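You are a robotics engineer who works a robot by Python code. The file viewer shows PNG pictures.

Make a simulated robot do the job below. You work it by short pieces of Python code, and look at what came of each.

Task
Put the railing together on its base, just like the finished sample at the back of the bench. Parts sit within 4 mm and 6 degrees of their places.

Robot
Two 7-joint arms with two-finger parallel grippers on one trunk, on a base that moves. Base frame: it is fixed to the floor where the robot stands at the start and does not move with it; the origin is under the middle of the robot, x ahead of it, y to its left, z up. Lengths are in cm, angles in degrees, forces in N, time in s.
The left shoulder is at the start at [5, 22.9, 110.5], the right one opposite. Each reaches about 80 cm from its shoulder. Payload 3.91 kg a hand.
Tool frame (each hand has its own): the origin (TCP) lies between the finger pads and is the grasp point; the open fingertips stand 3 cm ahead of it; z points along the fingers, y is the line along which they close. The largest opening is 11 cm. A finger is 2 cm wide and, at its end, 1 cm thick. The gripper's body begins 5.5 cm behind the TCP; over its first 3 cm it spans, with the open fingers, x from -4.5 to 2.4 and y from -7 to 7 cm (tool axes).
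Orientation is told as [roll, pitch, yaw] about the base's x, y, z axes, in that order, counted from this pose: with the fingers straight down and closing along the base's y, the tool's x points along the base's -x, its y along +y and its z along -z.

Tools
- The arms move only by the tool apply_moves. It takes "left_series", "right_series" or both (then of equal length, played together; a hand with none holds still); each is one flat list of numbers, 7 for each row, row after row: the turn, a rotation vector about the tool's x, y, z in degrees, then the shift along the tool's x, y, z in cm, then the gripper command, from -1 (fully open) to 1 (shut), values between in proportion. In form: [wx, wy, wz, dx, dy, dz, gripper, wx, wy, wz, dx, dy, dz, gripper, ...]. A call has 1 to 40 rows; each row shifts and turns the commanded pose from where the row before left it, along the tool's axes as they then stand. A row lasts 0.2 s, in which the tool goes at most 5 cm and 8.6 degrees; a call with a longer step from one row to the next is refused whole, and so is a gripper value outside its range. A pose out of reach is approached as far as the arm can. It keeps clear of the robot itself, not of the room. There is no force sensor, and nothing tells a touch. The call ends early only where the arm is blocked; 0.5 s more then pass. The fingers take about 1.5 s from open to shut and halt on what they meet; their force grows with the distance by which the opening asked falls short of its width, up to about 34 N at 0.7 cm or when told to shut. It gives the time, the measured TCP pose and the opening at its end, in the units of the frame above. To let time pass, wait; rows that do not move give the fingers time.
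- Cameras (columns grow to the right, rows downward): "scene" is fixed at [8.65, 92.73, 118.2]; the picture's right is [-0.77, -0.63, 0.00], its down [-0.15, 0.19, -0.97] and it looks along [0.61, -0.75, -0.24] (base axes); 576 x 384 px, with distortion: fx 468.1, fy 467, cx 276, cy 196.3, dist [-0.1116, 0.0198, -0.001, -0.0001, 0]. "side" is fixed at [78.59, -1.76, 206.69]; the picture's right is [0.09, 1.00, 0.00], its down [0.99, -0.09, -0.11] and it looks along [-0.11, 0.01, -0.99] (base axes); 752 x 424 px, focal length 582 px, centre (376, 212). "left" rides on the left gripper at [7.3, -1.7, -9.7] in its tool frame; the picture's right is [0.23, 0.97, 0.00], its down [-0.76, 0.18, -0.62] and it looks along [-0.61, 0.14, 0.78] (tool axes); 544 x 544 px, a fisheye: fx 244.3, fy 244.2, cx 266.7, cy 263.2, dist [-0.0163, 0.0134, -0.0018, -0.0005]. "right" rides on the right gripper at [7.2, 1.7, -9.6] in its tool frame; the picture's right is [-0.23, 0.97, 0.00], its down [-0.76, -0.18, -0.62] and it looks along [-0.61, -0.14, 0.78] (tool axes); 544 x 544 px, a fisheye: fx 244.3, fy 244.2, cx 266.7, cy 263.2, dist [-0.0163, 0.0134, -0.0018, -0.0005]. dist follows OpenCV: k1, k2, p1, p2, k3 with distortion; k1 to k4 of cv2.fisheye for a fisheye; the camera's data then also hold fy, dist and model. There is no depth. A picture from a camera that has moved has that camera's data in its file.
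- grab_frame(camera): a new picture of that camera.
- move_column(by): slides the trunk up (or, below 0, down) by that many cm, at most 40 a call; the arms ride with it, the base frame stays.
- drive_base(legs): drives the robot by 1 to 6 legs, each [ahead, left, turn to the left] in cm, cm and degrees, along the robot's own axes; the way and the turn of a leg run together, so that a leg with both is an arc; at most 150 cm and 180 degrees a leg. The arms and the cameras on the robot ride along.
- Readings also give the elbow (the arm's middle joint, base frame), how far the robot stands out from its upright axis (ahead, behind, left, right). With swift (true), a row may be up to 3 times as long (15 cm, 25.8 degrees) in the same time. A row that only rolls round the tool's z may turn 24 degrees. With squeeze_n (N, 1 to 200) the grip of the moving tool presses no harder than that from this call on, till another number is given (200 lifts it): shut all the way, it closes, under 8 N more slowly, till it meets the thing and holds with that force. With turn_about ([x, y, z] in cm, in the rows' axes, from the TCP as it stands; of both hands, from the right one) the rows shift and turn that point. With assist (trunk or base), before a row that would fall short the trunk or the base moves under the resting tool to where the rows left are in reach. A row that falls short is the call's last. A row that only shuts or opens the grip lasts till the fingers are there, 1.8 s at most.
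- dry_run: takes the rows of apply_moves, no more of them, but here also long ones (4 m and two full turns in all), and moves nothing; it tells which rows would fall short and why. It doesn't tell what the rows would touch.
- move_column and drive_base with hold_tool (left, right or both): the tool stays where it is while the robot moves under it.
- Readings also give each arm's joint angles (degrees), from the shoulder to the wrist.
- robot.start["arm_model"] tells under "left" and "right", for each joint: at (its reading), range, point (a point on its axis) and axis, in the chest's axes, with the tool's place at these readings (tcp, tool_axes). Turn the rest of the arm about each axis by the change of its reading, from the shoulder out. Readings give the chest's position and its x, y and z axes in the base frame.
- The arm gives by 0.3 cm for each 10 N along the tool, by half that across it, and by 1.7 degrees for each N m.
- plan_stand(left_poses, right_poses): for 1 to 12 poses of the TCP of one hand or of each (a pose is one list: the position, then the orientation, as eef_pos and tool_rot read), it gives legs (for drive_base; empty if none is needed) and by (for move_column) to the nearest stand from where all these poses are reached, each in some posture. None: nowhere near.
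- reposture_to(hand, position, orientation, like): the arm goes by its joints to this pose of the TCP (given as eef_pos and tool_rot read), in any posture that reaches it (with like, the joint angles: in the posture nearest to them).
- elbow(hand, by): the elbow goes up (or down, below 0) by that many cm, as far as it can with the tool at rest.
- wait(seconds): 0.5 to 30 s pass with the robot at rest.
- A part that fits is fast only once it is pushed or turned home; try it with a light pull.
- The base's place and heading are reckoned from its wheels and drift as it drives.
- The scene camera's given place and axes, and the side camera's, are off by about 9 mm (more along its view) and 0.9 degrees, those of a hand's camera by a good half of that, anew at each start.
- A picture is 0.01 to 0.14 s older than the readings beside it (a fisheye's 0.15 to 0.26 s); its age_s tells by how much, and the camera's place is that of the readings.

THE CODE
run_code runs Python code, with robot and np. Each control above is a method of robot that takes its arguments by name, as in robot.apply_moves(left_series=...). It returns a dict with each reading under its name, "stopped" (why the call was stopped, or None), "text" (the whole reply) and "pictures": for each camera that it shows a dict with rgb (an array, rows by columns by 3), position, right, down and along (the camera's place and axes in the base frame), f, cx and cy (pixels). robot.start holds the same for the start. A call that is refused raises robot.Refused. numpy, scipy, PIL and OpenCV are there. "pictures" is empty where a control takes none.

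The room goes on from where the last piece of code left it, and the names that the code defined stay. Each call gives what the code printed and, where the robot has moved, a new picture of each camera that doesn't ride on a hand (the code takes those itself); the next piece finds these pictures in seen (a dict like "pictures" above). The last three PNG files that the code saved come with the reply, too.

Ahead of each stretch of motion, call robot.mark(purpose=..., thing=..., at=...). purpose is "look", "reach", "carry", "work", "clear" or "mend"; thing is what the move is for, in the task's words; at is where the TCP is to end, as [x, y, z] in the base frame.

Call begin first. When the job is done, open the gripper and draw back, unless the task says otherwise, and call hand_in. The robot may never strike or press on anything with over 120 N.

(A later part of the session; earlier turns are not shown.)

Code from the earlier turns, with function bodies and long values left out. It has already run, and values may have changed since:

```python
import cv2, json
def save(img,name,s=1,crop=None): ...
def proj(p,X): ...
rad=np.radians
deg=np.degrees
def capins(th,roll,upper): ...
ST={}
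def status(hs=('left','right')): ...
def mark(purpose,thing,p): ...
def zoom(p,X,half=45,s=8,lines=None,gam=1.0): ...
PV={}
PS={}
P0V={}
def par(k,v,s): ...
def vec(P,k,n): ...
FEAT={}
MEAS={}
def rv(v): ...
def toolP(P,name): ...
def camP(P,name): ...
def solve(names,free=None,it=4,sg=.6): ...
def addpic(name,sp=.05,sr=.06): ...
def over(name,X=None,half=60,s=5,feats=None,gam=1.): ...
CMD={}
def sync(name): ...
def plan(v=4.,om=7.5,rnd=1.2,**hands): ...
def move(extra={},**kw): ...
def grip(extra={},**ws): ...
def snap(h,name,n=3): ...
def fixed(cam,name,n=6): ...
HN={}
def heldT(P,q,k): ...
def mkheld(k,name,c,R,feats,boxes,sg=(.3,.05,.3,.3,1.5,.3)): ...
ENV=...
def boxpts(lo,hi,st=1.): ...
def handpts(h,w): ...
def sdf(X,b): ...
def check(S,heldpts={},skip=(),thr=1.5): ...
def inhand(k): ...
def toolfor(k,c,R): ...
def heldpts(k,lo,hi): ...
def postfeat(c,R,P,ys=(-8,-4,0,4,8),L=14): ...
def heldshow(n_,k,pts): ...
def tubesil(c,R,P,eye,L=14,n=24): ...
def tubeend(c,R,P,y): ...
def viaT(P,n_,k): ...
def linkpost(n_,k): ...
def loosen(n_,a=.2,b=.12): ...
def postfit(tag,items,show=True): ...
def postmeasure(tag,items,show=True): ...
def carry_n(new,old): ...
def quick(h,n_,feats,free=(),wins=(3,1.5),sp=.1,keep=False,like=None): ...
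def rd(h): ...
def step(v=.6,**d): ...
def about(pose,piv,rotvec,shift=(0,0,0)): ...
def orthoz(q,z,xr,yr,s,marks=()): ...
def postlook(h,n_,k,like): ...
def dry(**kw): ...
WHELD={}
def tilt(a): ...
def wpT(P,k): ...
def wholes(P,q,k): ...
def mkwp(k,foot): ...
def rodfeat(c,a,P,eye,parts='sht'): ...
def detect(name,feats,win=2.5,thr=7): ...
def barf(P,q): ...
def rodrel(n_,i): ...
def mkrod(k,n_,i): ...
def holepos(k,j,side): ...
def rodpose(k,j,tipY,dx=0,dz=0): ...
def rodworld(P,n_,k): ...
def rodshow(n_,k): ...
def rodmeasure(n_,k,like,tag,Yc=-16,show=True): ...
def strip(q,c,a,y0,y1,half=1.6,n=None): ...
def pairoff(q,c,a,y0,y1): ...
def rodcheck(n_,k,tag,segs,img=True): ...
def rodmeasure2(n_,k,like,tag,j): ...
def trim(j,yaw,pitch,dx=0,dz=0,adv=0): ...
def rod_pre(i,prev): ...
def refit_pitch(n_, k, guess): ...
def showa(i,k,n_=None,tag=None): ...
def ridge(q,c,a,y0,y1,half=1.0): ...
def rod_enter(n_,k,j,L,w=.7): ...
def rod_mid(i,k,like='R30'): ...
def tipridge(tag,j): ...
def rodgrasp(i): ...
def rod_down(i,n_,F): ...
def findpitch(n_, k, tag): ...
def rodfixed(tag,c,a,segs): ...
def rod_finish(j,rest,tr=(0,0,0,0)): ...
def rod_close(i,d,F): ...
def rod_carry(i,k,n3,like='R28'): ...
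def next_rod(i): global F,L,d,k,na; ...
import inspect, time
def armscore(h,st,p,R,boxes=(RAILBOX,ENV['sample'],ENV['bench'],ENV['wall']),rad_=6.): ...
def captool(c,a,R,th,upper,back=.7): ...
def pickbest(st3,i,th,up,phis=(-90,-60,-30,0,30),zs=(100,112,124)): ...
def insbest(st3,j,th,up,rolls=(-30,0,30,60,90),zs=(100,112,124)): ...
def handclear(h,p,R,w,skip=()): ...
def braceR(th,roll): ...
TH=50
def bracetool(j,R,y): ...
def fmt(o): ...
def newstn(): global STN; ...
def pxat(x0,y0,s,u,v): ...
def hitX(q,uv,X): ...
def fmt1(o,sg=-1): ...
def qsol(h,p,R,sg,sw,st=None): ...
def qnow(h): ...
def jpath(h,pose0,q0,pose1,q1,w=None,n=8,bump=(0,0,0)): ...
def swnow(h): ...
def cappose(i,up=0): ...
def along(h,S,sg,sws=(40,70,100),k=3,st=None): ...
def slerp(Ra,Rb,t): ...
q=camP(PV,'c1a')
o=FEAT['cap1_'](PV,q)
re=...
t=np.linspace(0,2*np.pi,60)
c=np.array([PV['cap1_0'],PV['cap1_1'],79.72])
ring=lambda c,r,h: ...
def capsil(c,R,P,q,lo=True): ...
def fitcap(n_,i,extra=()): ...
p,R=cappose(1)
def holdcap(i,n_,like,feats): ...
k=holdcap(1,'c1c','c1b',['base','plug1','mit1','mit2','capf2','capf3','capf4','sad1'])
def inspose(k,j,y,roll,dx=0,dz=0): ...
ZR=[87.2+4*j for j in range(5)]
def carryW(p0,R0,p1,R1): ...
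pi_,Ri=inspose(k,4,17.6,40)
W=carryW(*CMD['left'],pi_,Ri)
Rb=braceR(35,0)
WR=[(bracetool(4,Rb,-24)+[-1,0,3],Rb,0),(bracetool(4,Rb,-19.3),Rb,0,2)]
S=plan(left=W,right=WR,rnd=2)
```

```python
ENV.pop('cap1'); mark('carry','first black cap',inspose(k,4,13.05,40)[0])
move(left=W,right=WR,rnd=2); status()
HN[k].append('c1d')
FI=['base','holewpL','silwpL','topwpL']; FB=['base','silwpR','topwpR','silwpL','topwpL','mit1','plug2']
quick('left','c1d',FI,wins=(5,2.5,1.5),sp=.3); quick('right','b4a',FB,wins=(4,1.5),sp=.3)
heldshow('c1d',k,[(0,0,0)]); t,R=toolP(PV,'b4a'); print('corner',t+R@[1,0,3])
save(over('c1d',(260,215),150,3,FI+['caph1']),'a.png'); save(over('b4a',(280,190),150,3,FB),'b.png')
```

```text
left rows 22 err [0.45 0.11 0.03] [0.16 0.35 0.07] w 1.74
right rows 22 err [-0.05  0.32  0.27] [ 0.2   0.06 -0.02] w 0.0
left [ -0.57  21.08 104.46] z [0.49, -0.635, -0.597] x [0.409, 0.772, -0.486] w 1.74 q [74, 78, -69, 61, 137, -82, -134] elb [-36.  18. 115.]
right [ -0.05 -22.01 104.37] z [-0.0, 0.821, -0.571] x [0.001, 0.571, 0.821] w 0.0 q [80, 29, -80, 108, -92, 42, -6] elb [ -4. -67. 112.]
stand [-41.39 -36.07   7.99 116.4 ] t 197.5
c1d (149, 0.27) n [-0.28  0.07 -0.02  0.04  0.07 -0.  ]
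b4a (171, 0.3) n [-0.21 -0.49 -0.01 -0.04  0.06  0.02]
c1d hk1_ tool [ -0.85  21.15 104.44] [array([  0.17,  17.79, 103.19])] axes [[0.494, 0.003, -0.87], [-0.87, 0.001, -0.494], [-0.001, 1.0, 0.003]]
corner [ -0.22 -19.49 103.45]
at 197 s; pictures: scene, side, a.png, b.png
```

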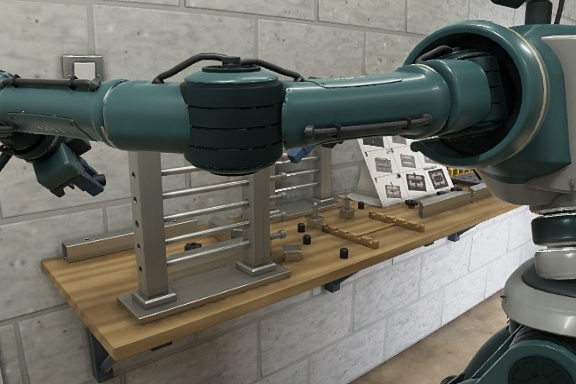

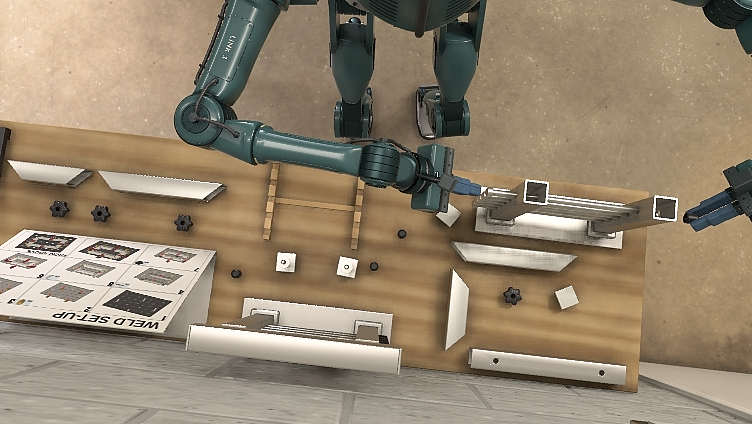

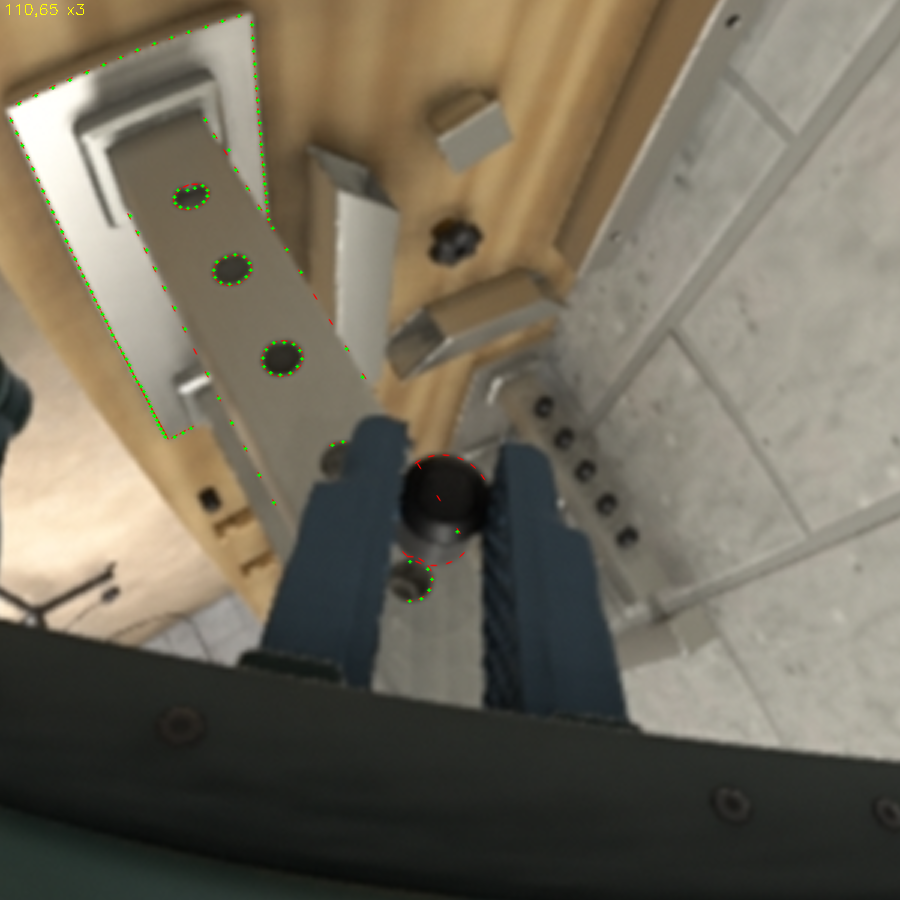

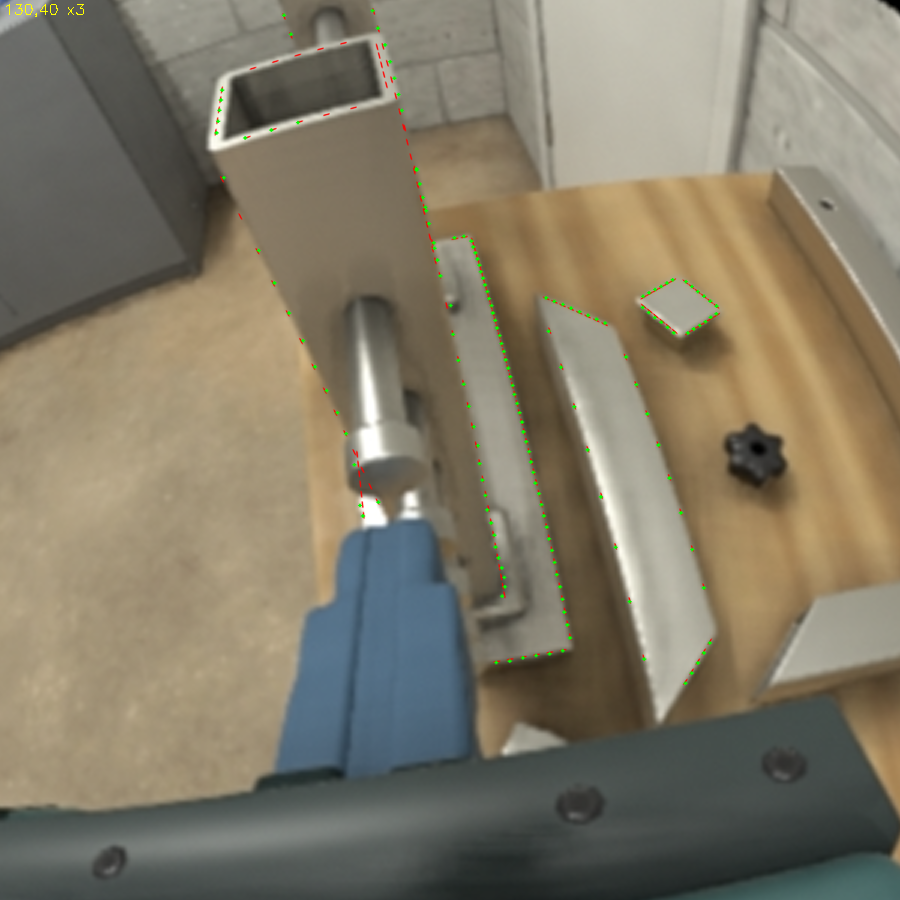

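```python
def yring(y,j,r,x=0): 
    t=np.linspace(0,2*np.pi,50); return np.c_[x+r*np.cos(t),y+0*t,ZR[j]+r*np.sin(t)]
def headview(n_,j,yu,s=9):
    q=camP(PV,n_); return zoom(q,np.array([0,yu-.3,ZR[j]]),36,s,[(yring(yu,j,.875)[:25],(255,0,0)),(yring(yu-1,j,.875)[:25],(0,255,0)),(yring(-13.04,j,.875)[:25],(0,128,255))])
def tipview(n_,j,yt,s=9,gam=.8):
    q=camP(PV,n_); return zoom(q,np.array([0,14,ZR[j]]),36,s,[(yring(yt,j,.6),(255,0,0))],gam)
sync('c1d'); sync('b4a'); im0=headview('b4a',4,-17.05)
mark('work','top rod',bracetool(4,Rb,-14.05))
b=rd('right'); c0=CMD['right'][0]
move(v=.9,right=[(bracetool(4,Rb,-18.4),Rb,0),(bracetool(4,Rb,-15.75),Rb,0)]); print('lag',(CMD['right'][0]-c0)-(rd('right')-b))
quick('right','b4b',FB,wins=(3,1.5),sp=.2,like='b4a'); t,R=toolP(PV,'b4b'); cy=(t+R@[1,0,3]); print('corner',cy)
HN[k].append('c1e'); quick('left','c1e',FI,wins=(3,1.5),sp=.2,like='c1d')
save(np.hstack([im0,headview('b4b',4,cy[1]+1)]),'a.png'); save(tipview('c1e',4,cy[1]+28.53,7),'b.png')
```

```text
right rows 7 err [-0.01  0.47  0.01] [ 0.2   0.06 -0.02] w 0.0
lag [0.18 0.04 0.01]
b4b (166, 0.25) n [-0.15 -0.6  -0.02 -0.12  0.06 -0.06]
corner [ -0.06 -15.82 103.19]
c1e (149, 0.24) n [-0.28  0.05 -0.02  0.07  0.07  0.01]
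at 199 s; pictures: scene, side, a.png, b.png
```

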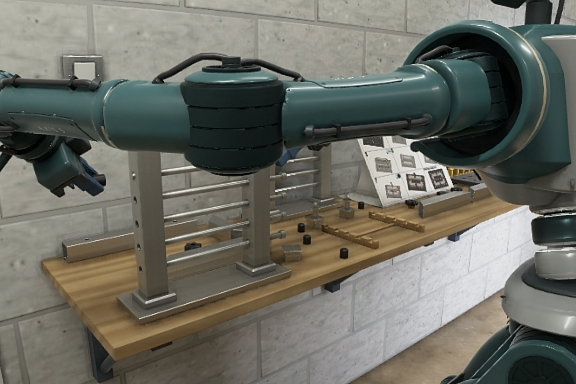

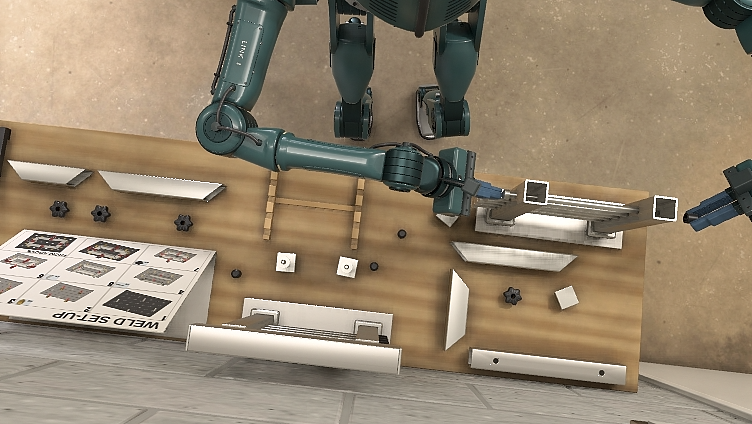

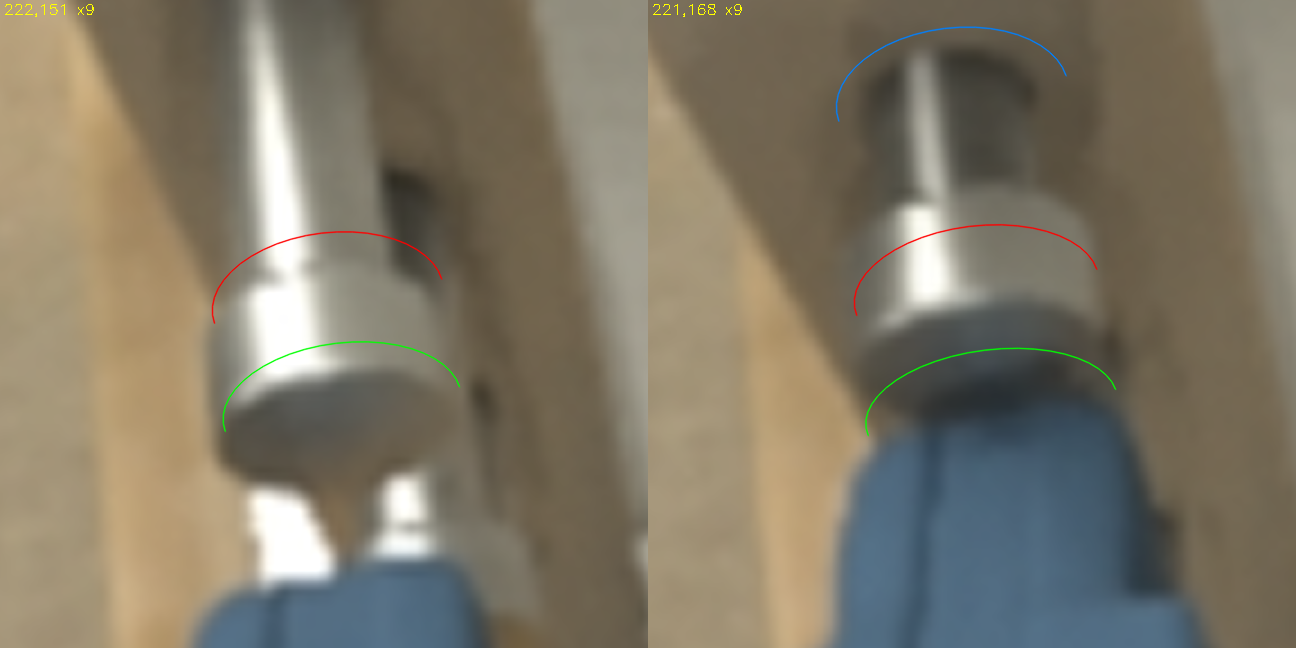

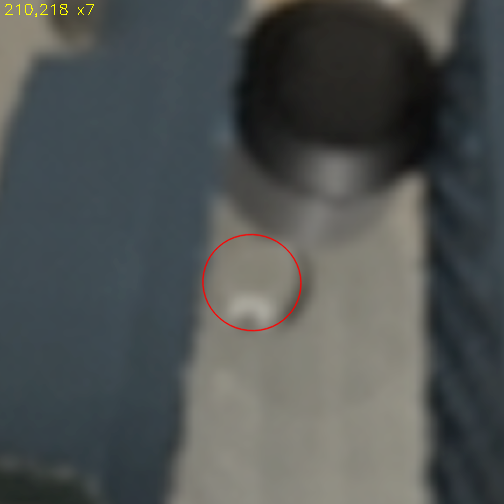

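```python
sync('b4b'); sync('c1e'); b=rd('right'); c0=CMD['right'][0]
def holeXZ(j):
    c=np.array(vec(PV,'wpL',6)); P_=c[:3]+rv(c[3:])@np.array([0,2,ZR[j]-81.2]); return P_
print(holeXZ(4)); hx=holeXZ(4); 
move(v=.6,right=[(bracetool(4,Rb,-14.36),Rb,0)],left=[(*inspose(k,4,15.6,40,hx[0],hx[2]-ZR[4]-.03),None)]); print('lag',(CMD['right'][0]-c0)-(rd('right')-b))
quick('right','b4c',FB,wins=(3,1.5),sp=.2,like='b4b'); t,R=toolP(PV,'b4c'); cy=(t+R@[1,0,3]); print('corner',cy)
HN[k].append('c1f'); quick('left','c1f',FI,wins=(3,1.5),sp=.2,like='c1e'); heldshow('c1f',k,[(0,0,0)])
save(np.hstack([headview('b4c',4,-13.1),tipview('c1f',4,14.45)]),'a.png')
```

```text
[  0.03  12.96 103.23]
right rows 7 err [ 0.24  0.32 -0.01] [ 0.2  -0.   -0.11] w 0.0
left rows 7 err [ 0.34 -0.09 -0.02] [-0.05 -0.03  0.02] w 1.74
lag [-0.19  0.23  0.03]
b4c (160, 0.23) n [-0.09 -0.52  0.02 -0.15 -0.   -0.08]
corner [  0.08 -14.44 103.31]
c1f (151, 0.2) n [-0.36  0.07  0.05  0.1   0.09  0.03]
c1f hk1_ tool [ -1.01  19.04 104.47] [array([  0.01,  15.67, 103.24])] axes [[0.5, -0.0, -0.866], [-0.866, -0.001, -0.5], [-0.001, 1.0, -0.001]]
at 201 s; pictures: scene, side, a.png
```

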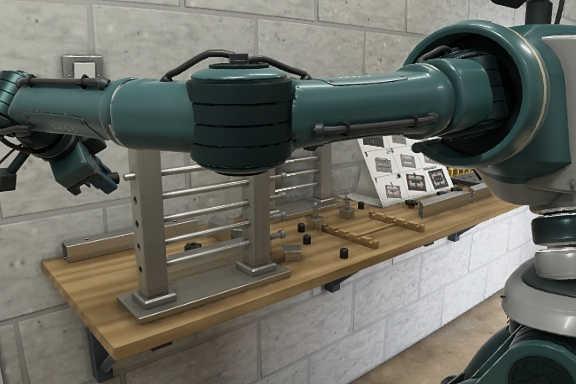

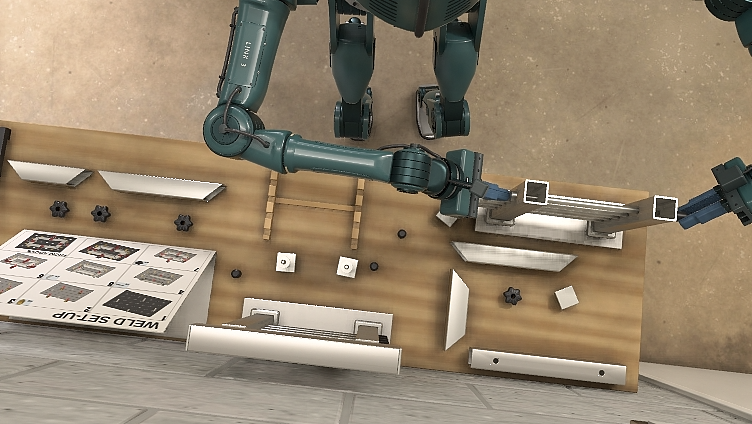

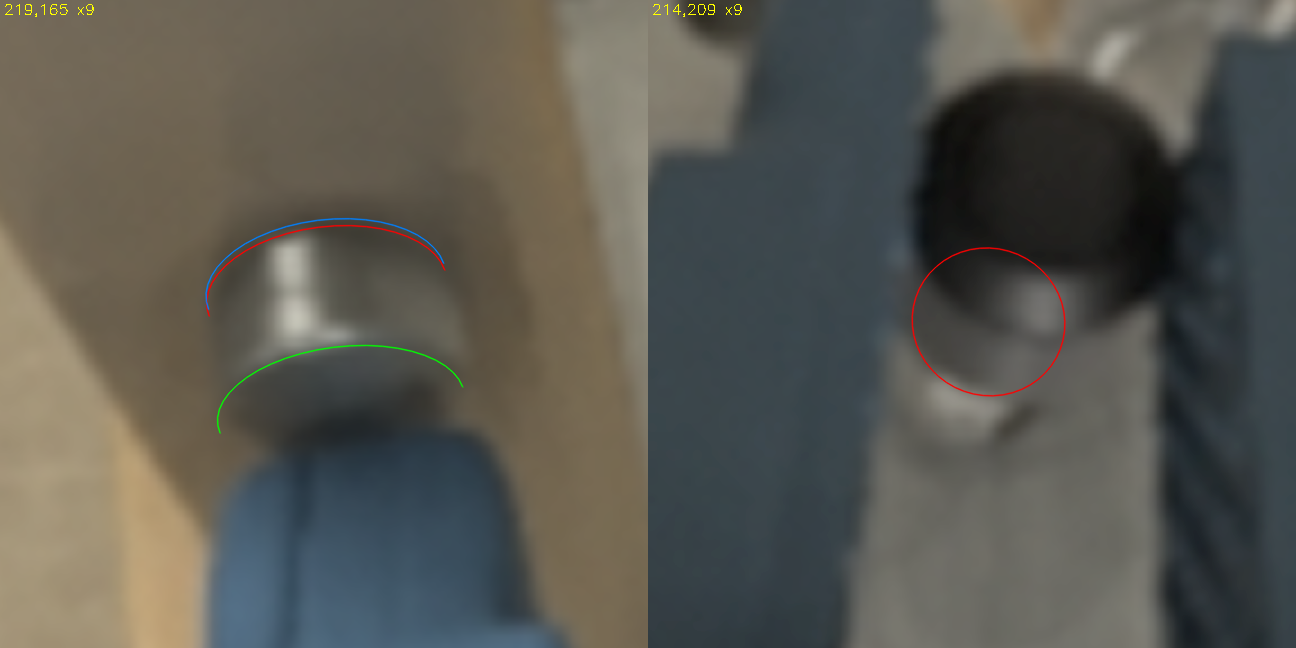

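```python
sync('c1f'); mark('work','first black cap',inspose(k,4,13.05,40)[0])
def push2(h,d,v=.4):
    o='left' if h=='right' else 'right'; b=rd(h); bo=rd(o); move(v=v,**{h:[(CMD[h][0]+np.array(d,float),None,None)]}); lag=np.array(d)-(rd(h)-b); print('lag',lag,'other moved',rd(o)-bo); return lag
lag=push2('left',(0,-1.6,-.03),.5)
HN[k].append('c1g'); quick('left','c1g',FI,wins=(3,1.5),sp=.2,like='c1f'); heldshow('c1g',k,[(0,0,0)])
save(over('c1g',(258,238),36,9,['caph1','holewpL']),'a.png')
```

```text
left rows 6 err [ 0.33 -0.08 -0.01] [-0.17 -0.17 -0.23] w 1.74
lag [ 0.03 -0.08 -0.05] other moved [-0.01  0.01 -0.01]
c1g (146, 0.2) n [-0.12  0.01 -0.03  0.12  0.1   0.07]
c1g hk1_ tool [ -0.97  17.36 104.41] [array([  0.06,  13.99, 103.19])] axes [[0.5, -0.001, -0.866], [-0.866, -0.001, -0.5], [-0.0, 1.0, -0.001]]
at 203 s; pictures: scene, side, a.png
```

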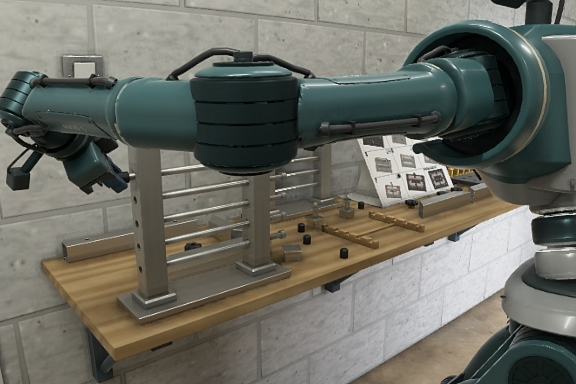

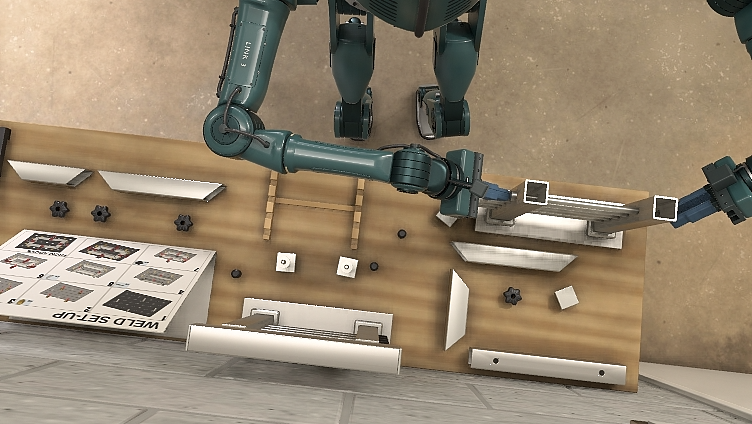

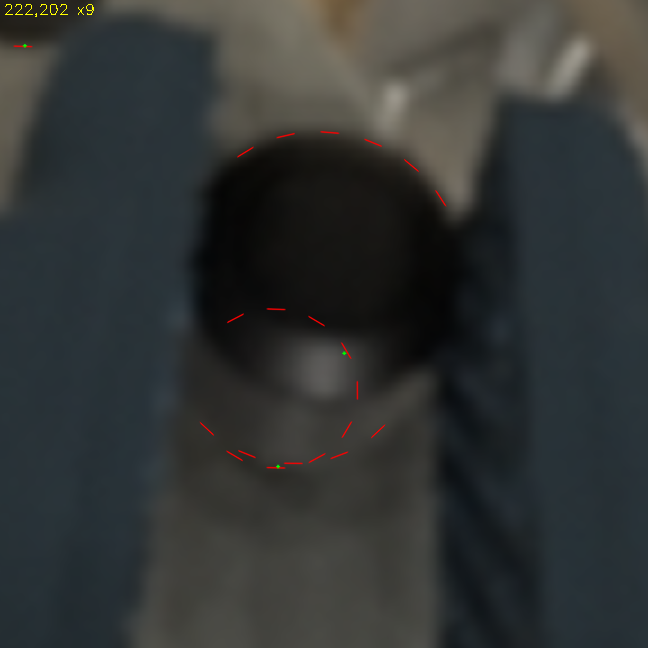

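```python
sync('c1g'); lag=push2('left',(0,-1.17,0),.35)
HN[k].append('c1h'); quick('left','c1h',FI,wins=(3,1.5),sp=.2,like='c1g'); heldshow('c1h',k,[(0,0,0)])
quick('right','b4d',FB,wins=(3,1.5),sp=.2,like='b4c')
save(np.hstack([over('c1h',(258,238),36,9,['caph1']),headview('b4d',4,-13.1)]),'a.png')
```

```text
left rows 6 err [0.06 0.17 0.18] [-0.17 -0.41  0.46] w 1.74
lag [ 0.23 -0.17 -0.16] other moved [ 0.01 -0.02  0.  ]
c1h (144, 0.15) n [-0.1   0.03  0.03  0.14  0.08  0.06]
c1h hk1_ tool [ -1.07  16.43 104.42] [array([ -0.02,  13.07, 103.19])] axes [[0.503, 0.003, -0.864], [-0.864, -0.005, -0.503], [-0.006, 1.0, -0.0]]
b4d (165, 0.25) n [-0.11 -0.48 -0.   -0.16 -0.02 -0.09]
at 205 s; pictures: scene, side, a.png
```

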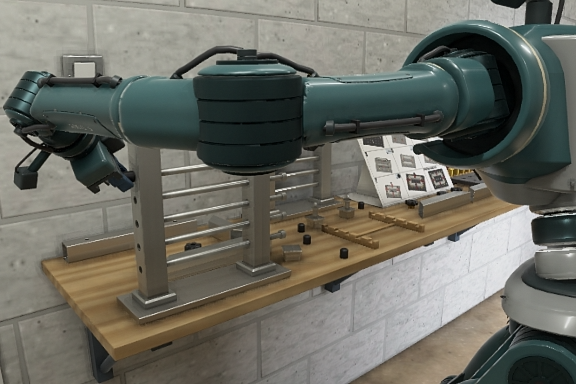

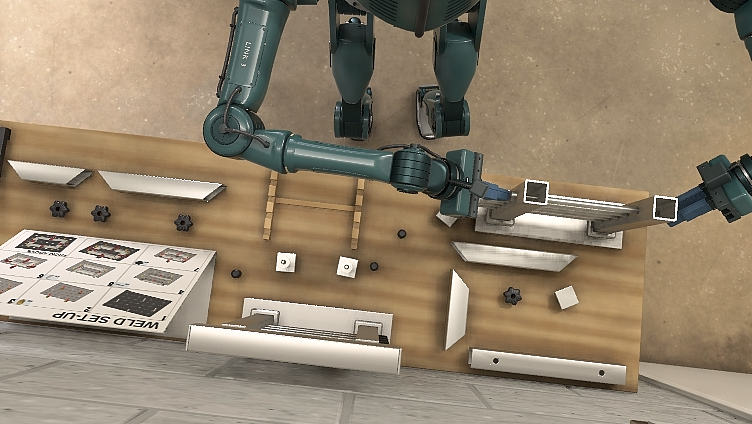

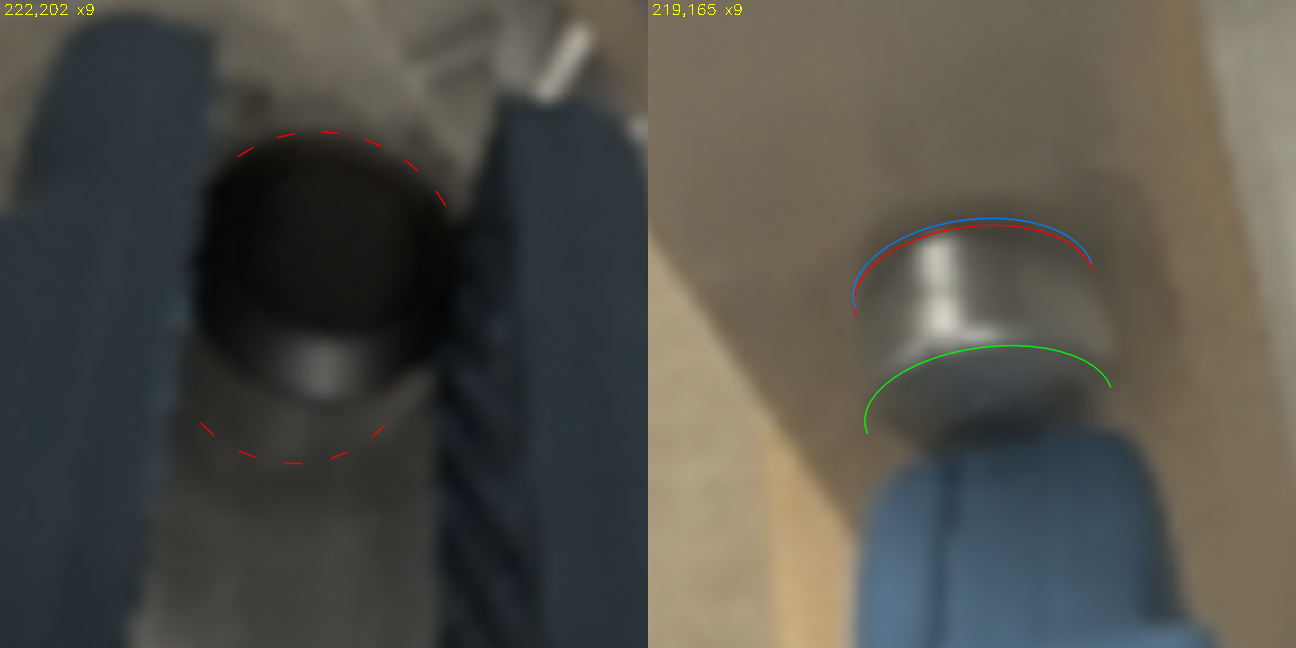

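```python
lag=push2('left',(0,.55,0),.3)
HN[k].append('c1i'); quick('left','c1i',FI,wins=(3,1.5),sp=.2,like='c1h'); heldshow('c1i',k,[(0,0,0)])
save(over('c1i',(258,238),36,7,['caph1']),'a.png')
```

```text
left rows 4 err [ 0.21 -0.4   0.12] [-0.32 -0.04 -0.29] w 1.74
lag [-0.16  0.57  0.06] other moved [-0.1   0.09 -0.05]
c1i (147, 0.19) n [-0.35  0.07 -0.08  0.16  0.09  0.12]
c1i hk1_ tool [ -1.04  16.49 104.42] [array([ -0.02,  13.11, 103.21])] axes [[0.501, -0.006, -0.865], [-0.865, 0.0, -0.501], [0.003, 1.0, -0.005]]
at 206 s; pictures: scene, side, a.png
```

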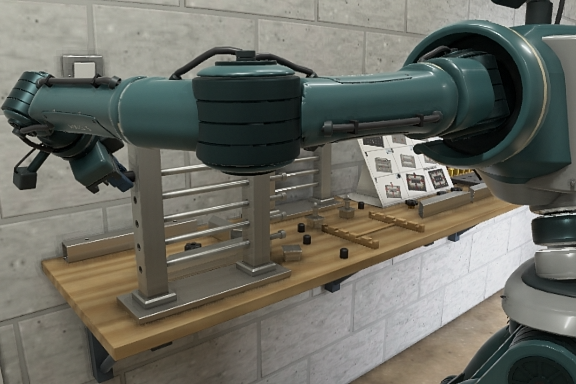

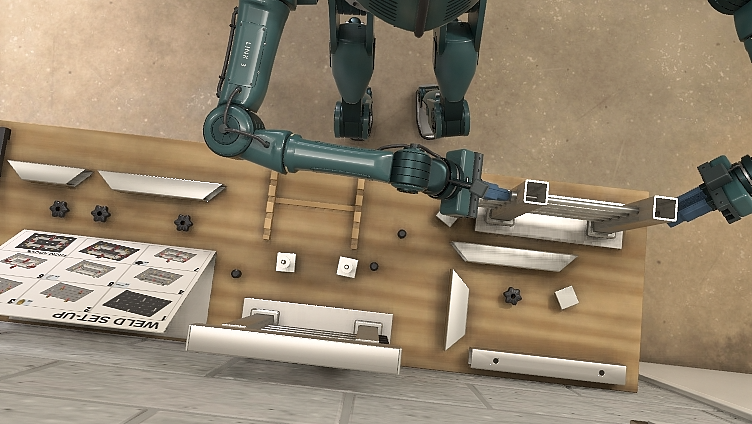

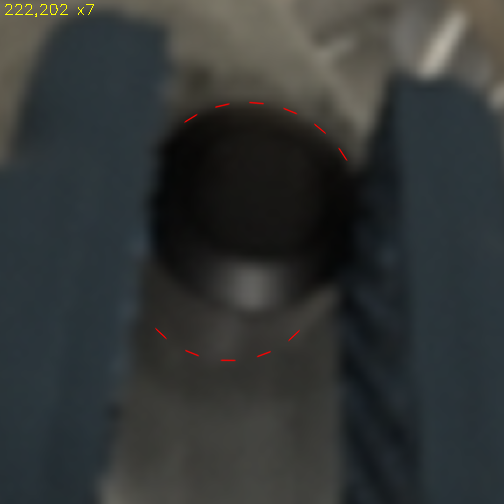

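```python
b=rd('left'); mark('clear','first black cap',CMD['left'][0]+[0,3,0]); grip(left=2.9); print('spring',rd('left')-b)
snap('left','c1j'); addpic('c1j',.2,.08); carry_n('c1jn'[:-1],'c1i'); im=zoom(camP(PV,'c1j'),(258,238),36,7)
for win in (3,1.5): detect('c1j',FI,win); solve(['c1j'],['c1jn'],it=2)
print(toolP(PV,'c1j')[0],toolP(PV,'c1i')[0]); sync('c1j'); sync('b4d')
def rodhome(j): ENV['rod%d'%j]=((-.9,-14.1,86.3+4*j),(.9,15.2,88.1+4*j))
rodhome(4); WHELD['left']=0
def returnW(i,up=4.5):
    p0,R0=CMD['left']; p1,R1=cappose(i,up); W=[(p0+[-1.6,3,.8],None,None,1.8),((-8.5,20,p0[2]*.8+92*.2),slerp(R0,R1,.07),3.6),((-12,3,92),slerp(R0,R1,.38),None),((-9.5,-13,87.3),slerp(R0,R1,.7),None)]
    if p1[0]>0: W.append(((-5,-28,88.5),slerp(R0,R1,.97),None))
    return W+[(p1,R1,None)]
def parkW():
    p,R=CMD['right']; return [(p+[0,-3,.6],None,None,1.8),((-3,-33,112.5),None,None)]
W=returnW(2); WR=parkW(); S=plan(left=W,right=WR,rnd=2); check(S,thr=3); print(max((qsol('left',p,R,-1,70) if qsol('left',p,R,-1,70) is not None else np.full(7,999))[3] for p,R,_ in S['left']))
save(im,'a.png')
```

```text
left w 2.94 err [ 0.18  0.03 -0.03]
spring [-0.03  0.43 -0.15]
[ -1.08  16.78 104.3 ] [ -1.04  16.49 104.42]
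left near: {('fingers', 'poL'): (1.1, 0.5), ('fingers', 'rod4'): (-0.0, 1.0)}
right near: {('fingers', 'poR'): (1.4, 0.5), ('fingers', 'rod3'): (1.5, 0.5), ('fingers', 'rod4'): (0.4, 0.5)}
142.10763759554263
at 206 s; pictures: scene, side, a.png
```

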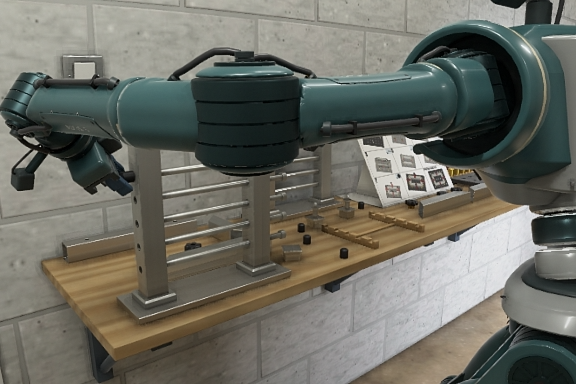

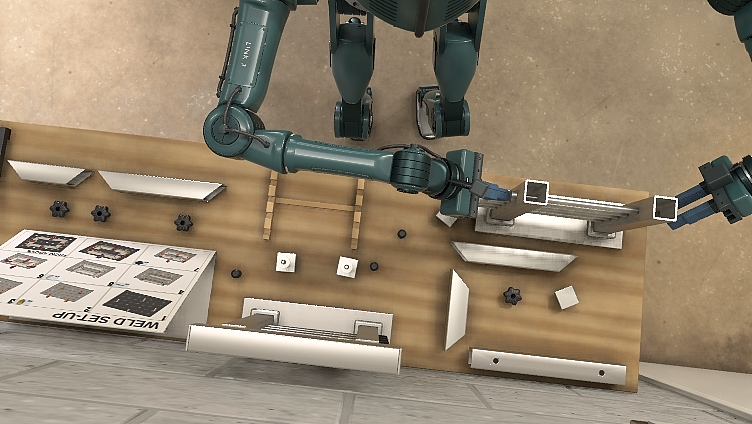

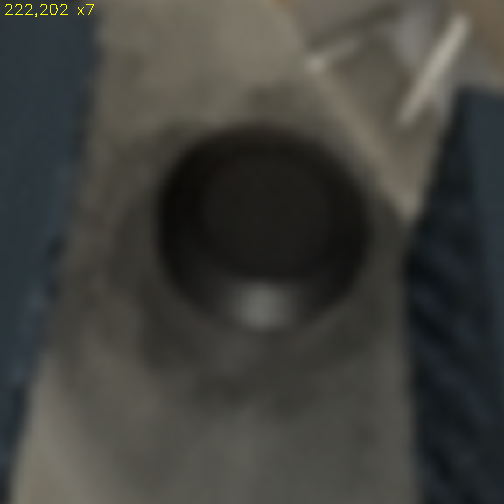

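```python
def returnW(i,up=4.5):
    p0,R0=CMD['left']; p1,R1=cappose(i,up); W=[(p0+[0,2,0]-2*R0[:,2],None,None,1.8),((-8.5,20,p0[2]*.8+92*.2),slerp(R0,R1,.07),3.6),((-12,3,91.5),slerp(R0,R1,.38),None),((-9.3,-13,87),slerp(R0,R1,.7),None)]
    if p1[0]>0: W.append(((-5,-28,88.5),slerp(R0,R1,.97),None))
    return W+[(p1,R1,None)]
def gocap(i,feats,name):
    W=returnW(i); WR=parkW(); S=plan(left=W,right=WR,rnd=2); check(S,thr=2.5)
    mark('reach',name,cappose(i)[0]); move(left=W,right=WR,rnd=2); status()
    quick('left','c%da'%i,feats,wins=(4,1.5),sp=.25); fitcap('c%da'%i,i); sync('c%da'%i)
    save(over('c%da'%i,(260,200),130,3,feats+['capf%d'%i]),'a.png')
gocap(2,['base','plug1','mit1','mit2','capf3','capf4','sad1','sad2'],'second black cap')
```

```text
left near: {('fingers', 'poL'): (1.1, 0.5), ('fingers', 'rod4'): (0.1, 1.0)}
right near: {('fingers', 'poR'): (1.4, 0.5), ('fingers', 'rod3'): (1.5, 0.5), ('fingers', 'rod4'): (0.4, 0.5)}
left rows 21 err [ 0.34 -0.11  0.2 ] [ 0.34 -0.27 -0.14] w 3.64
right rows 21 err [ 0.33  0.63 -0.31] [0.1  0.01 0.48] w 0.0
left [ -6.97 -31.36  87.81] z [0.757, -0.131, -0.64] x [0.629, -0.118, 0.768] w 3.64 q [48, 24, -94, 129, -3, -92, -99] elb [-20.   1.  97.]
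right [ -2.67 -32.37 112.19] z [-0.004, 0.82, -0.572] x [-0.003, 0.572, 0.82] w 0.0 q [84, 48, -70, 122, -76, 51, -10] elb [ -8. -76. 115.]
stand [-41.4  -36.06   7.99 116.62] t 211.0
c2a (124, 0.73) n [-0.14  0.17 -0.17 -0.11 -0.01 -0.02]
cap 2 [ -4.23 -31.7 ] {'c2a': (16, 0.15)} 1.8782965152910656
at 211 s; pictures: scene, side, a.png
```

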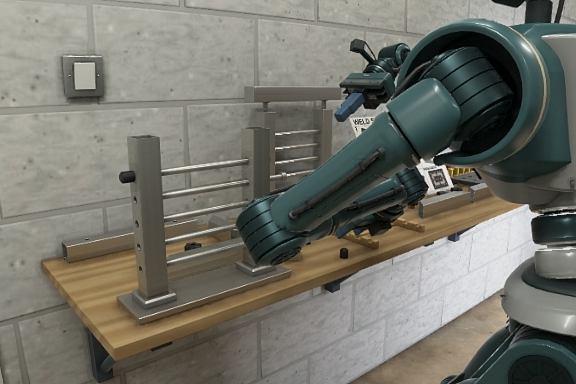

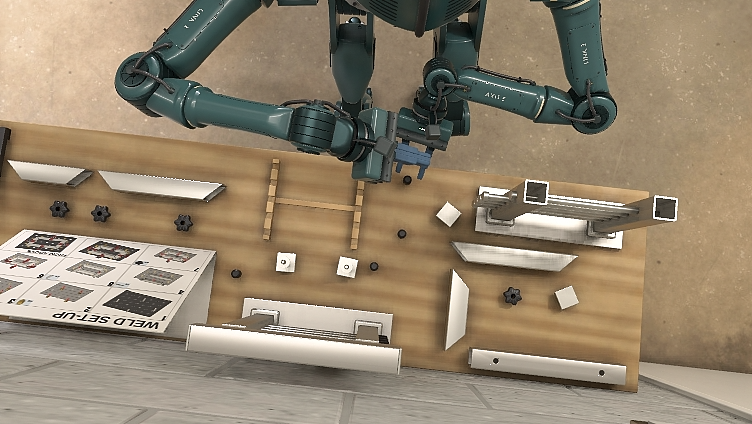

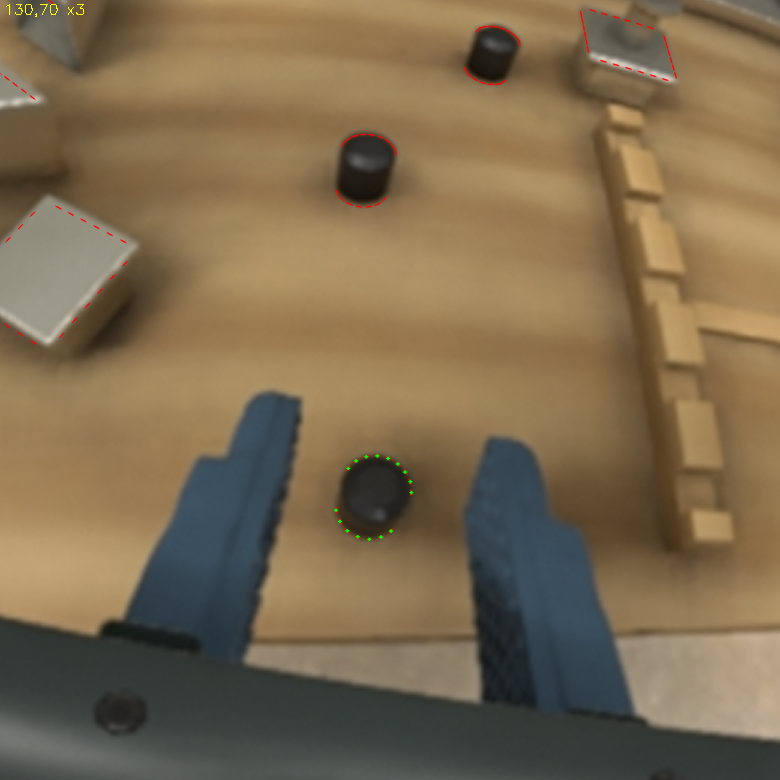

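```python
q=fixed('side','sdB'); qa=camP(PV,'sdA'); q2=fixed('scene','scB'); q2a=camP(PV,'scA')
def shift(qa,qb,X,half=12):
    uv=proj(qa,np.array(X,float))[0].astype(int); a=qa['rgb'][uv[1]-half:uv[1]+half,uv[0]-half:uv[0]+half].astype(np.float32).mean(2); b=qb['rgb'][uv[1]-half:uv[1]+half,uv[0]-half:uv[0]+half].astype(np.float32).mean(2)
    M=np.eye(2,3,dtype=np.float32)
    try: cc,M=cv2.findTransformECC(a,b,M,cv2.MOTION_TRANSLATION,(3,50,1e-5),None,1)
    except Exception as e: return 'fail'
    return M[:,2].round(2),round(cc,3)
for nm,X in (('base far L',(5,16,81.2)),('base far R',(5,-16,81.2)),('topL',(0,11,109.2)),('plug2',(16.7,4.7,82)),('sad2',(16.7,-55,82))): print(nm,shift(qa,q,X))
for nm,X in (('base nearL',(-5,16,81.2)),('collarL',(-3,14,82.5)),('rail end',(31,17,82))): print('scene',nm,shift(q2a,q2,X))
for fs in (['plug1','mit1','mit2','capf3','capf4','sad1','sad2'],['base','plug1','mit1','mit2','capf3','capf4','sad1','sad2']):
    MEAS['c2a']={}
    for win in (3,1.5): detect('c2a',fs,win); o=solve(['c2a'],['c2an'],it=2)
    print(o,vec(PV,'c2an',6))
save(over('c2a',(230,180),200,2,fs),'a.png')
```

```text
base far L (array([ 0.07, -0.08], dtype=float32), 0.866)
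base far R (array([ 0.29, -0.38], dtype=float32), 0.907)
topL (array([-0.06, -0.07], dtype=float32), 0.95)
plug2 (array([ 0.02, -0.03], dtype=float32), 0.998)
sad2 (array([0.02, 0.02], dtype=float32), 0.994)
scene base nearL (array([0.08, 0.01], dtype=float32), 0.975)
scene collarL (array([-0.07,  0.02], dtype=float32), 0.993)
scene rail end (array([0.02, 0.02], dtype=float32), 0.999)
{'c2a': (124, 0.66)} [-0.35  0.15 -0.08 -0.18 -0.    0.23]
{'c2a': (155, 0.53)} [-0.32  0.17 -0.12 -0.2  -0.02  0.19]
at 211 s; pictures: a.png
```

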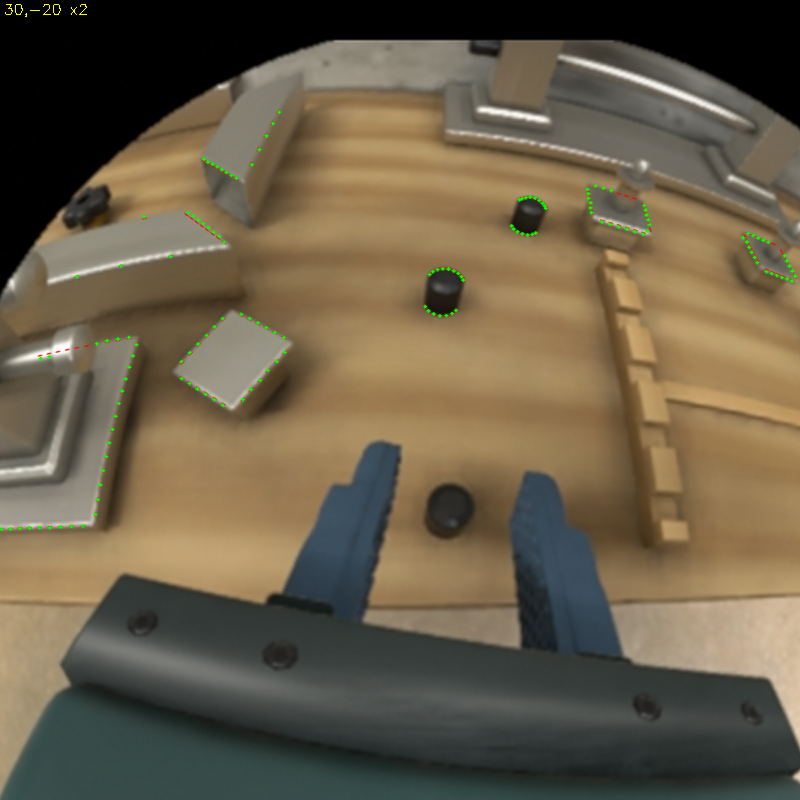

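```python
def pickcap(i,feats):
    p,R=cappose(i); move(v=1.6,left=[(p+[0,0,1.8],R,None),(p+[0,0,.12],R,None,.8)])
    c0=vec(PV,'cap%d_'%i,2).copy()
    quick('left','c%db'%i,feats,wins=(3,2,1.5),sp=.2,like='c%da'%i); fitcap('c%db'%i,i); t=toolP(PV,'c%db'%i)[0]; e=t-cappose(i)[0]; print('off',e); sync('c%db'%i)
    if np.abs(e).max()>.33: save(over('c%db'%i,(260,200),130,3,feats+['capf%d'%i]),'a.png'); raise RuntimeError('check')
    grip(left=0); k=holdcap(i,'c%dc'%i,'c%db'%i,feats); ENV.pop('cap%d'%i,None); WHELD['left']=1.8
    assert 1.6<ST['left_gripper_width']<1.85
    return k
def carrycap(i,k,j,roll,name,W=None):
    pi_,Ri=inspose(k,j,17.4,roll); p0,R0=CMD['left']
    if W is None:
        W=carryW(p0,R0,pi_,Ri)
        if p0[0]>0: W=[(p0+[-1,0,3.5],None,None,1.6),((-5,-27,88.5),slerp(R0,Ri,.04),None)]+W[1:]
    WR=[(CMD['right'][0]+[0,2,-1],None,0,.22 if p0[0]>0 else .35),(bracetool(j,Rb,-24)+[-1,0,3],Rb,0),(bracetool(j,Rb,-19.3),Rb,0,2)]
    S=plan(left=W,right=WR,rnd=2); check(S,thr=2.5,skip=[('fingers','bench')]); print('hands apart',handgap(S))
    mark('carry',name,inspose(k,j,13.05,roll)[0]); move(left=W,right=WR,rnd=2); status()
    n_='c%dd'%i; HN[k].append(n_); quick('left',n_,FI,wins=(5,2.5,1.5),sp=.3); quick('right','b%da'%j,FB,wins=(4,2,1.5),sp=.3)
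    heldshow(n_,k,[(0,0,0)]); t,R=toolP(PV,'b%da'%j); print('corner',t+R@[1,0,3]); sync(n_); sync('b%da'%j)
    save(np.hstack([over(n_,(260,235),108,3,FI+['caph%d'%i]),headview('b%da'%j,j,-17.2)]),'a.png')
from scipy.spatial import cKDTree
def handgap(S):
    o=99
    for a,b in zip(S['left'],S['right']):
        A=np.vstack(list(handpts('left',a[2]).values()))@a[1].T+a[0]; B=np.vstack(list(handpts('right',b[2]).values()))@b[1].T+b[0]
        o=min(o,cKDTree(A[::3]).query(B[::3])[0].min())
    return round(o,1)
fitcap('c2a',2); sync('c2a'); F2c=['base','plug1','mit1','mit2','capf3','capf4','sad1','sad2']
k=pickcap(2,F2c); im=over('c2c',(262,232),40,6,['caph2']); save(im,'b.png')
carrycap(2,k,3,40,'second black cap')
```

```text
cap 2 [ -4.39 -31.71] {'c2a': (16, 0.1)} 1.8782965152910656
left rows 7 err [ 0.41 -0.22 -0.12] [ 0.15 -0.23 -0.17] w 3.64
c2b (116, 0.58) n [-0.32 -0.19 -0.09 -0.02  0.1   0.05]
cap 2 [ -4.35 -31.79] {'c2b': (10, 0.24)} 1.8782965152910656
off [ 0.13 -0.3   0.09]
left w 1.77 err [ 0.25  0.15 -0.07]
c2c (115, 0.56) n [-0.34 -0.13  0.03  0.06  0.15  0.03]
hk2_ [-0.01  0.   -0.02  0.   -0.06  0.  ] {'c2c': (123, 0.54)} [-1.81  0.    3.41] [ 0.77  0.   -0.64]
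left near: {}
right near: {('fingers', 'rod3'): (1.2, 22.0)}
hands apart 9.9
left rows 22 err [ 0.17 -0.05 -0.03] [ 0.41 -0.06  0.23] w 1.77
right rows 22 err [ 0.18  0.59 -0.17] [0.1  0.06 0.28] w 0.0
left [ -0.77  20.92 100.27] z [0.497, -0.636, -0.59] x [0.409, 0.771, -0.488] w 1.77 q [69, 78, -72, 61, 142, -78, -139] elb [-36.  18. 114.]
right [  0.18 -21.74  99.93] z [-0.005, 0.82, -0.572] x [-0.002, 0.572, 0.82] w 0.0 q [75, 28, -82, 106, -94, 39, -10] elb [ -5. -67. 109.]
stand [-41.4  -36.07   7.99 116.45] t 219.1
c2d (130, 0.32) n [-0.17  0.11 -0.18  0.04  0.06 -0.14]
b3a (162, 0.29) n [-0.14 -0.38 -0.04 -0.02 -0.07 -0.13]
c2d hk2_ tool [ -1.13  21.21 100.3 ] [array([-0.18, 17.65, 99.18])] axes [[0.497, 0.005, -0.867], [-0.867, -0.0, -0.497], [-0.003, 1.0, 0.004]]
corner [  0.09 -19.15  99.02]
at 219 s; pictures: scene, side, b.png, a.png
```

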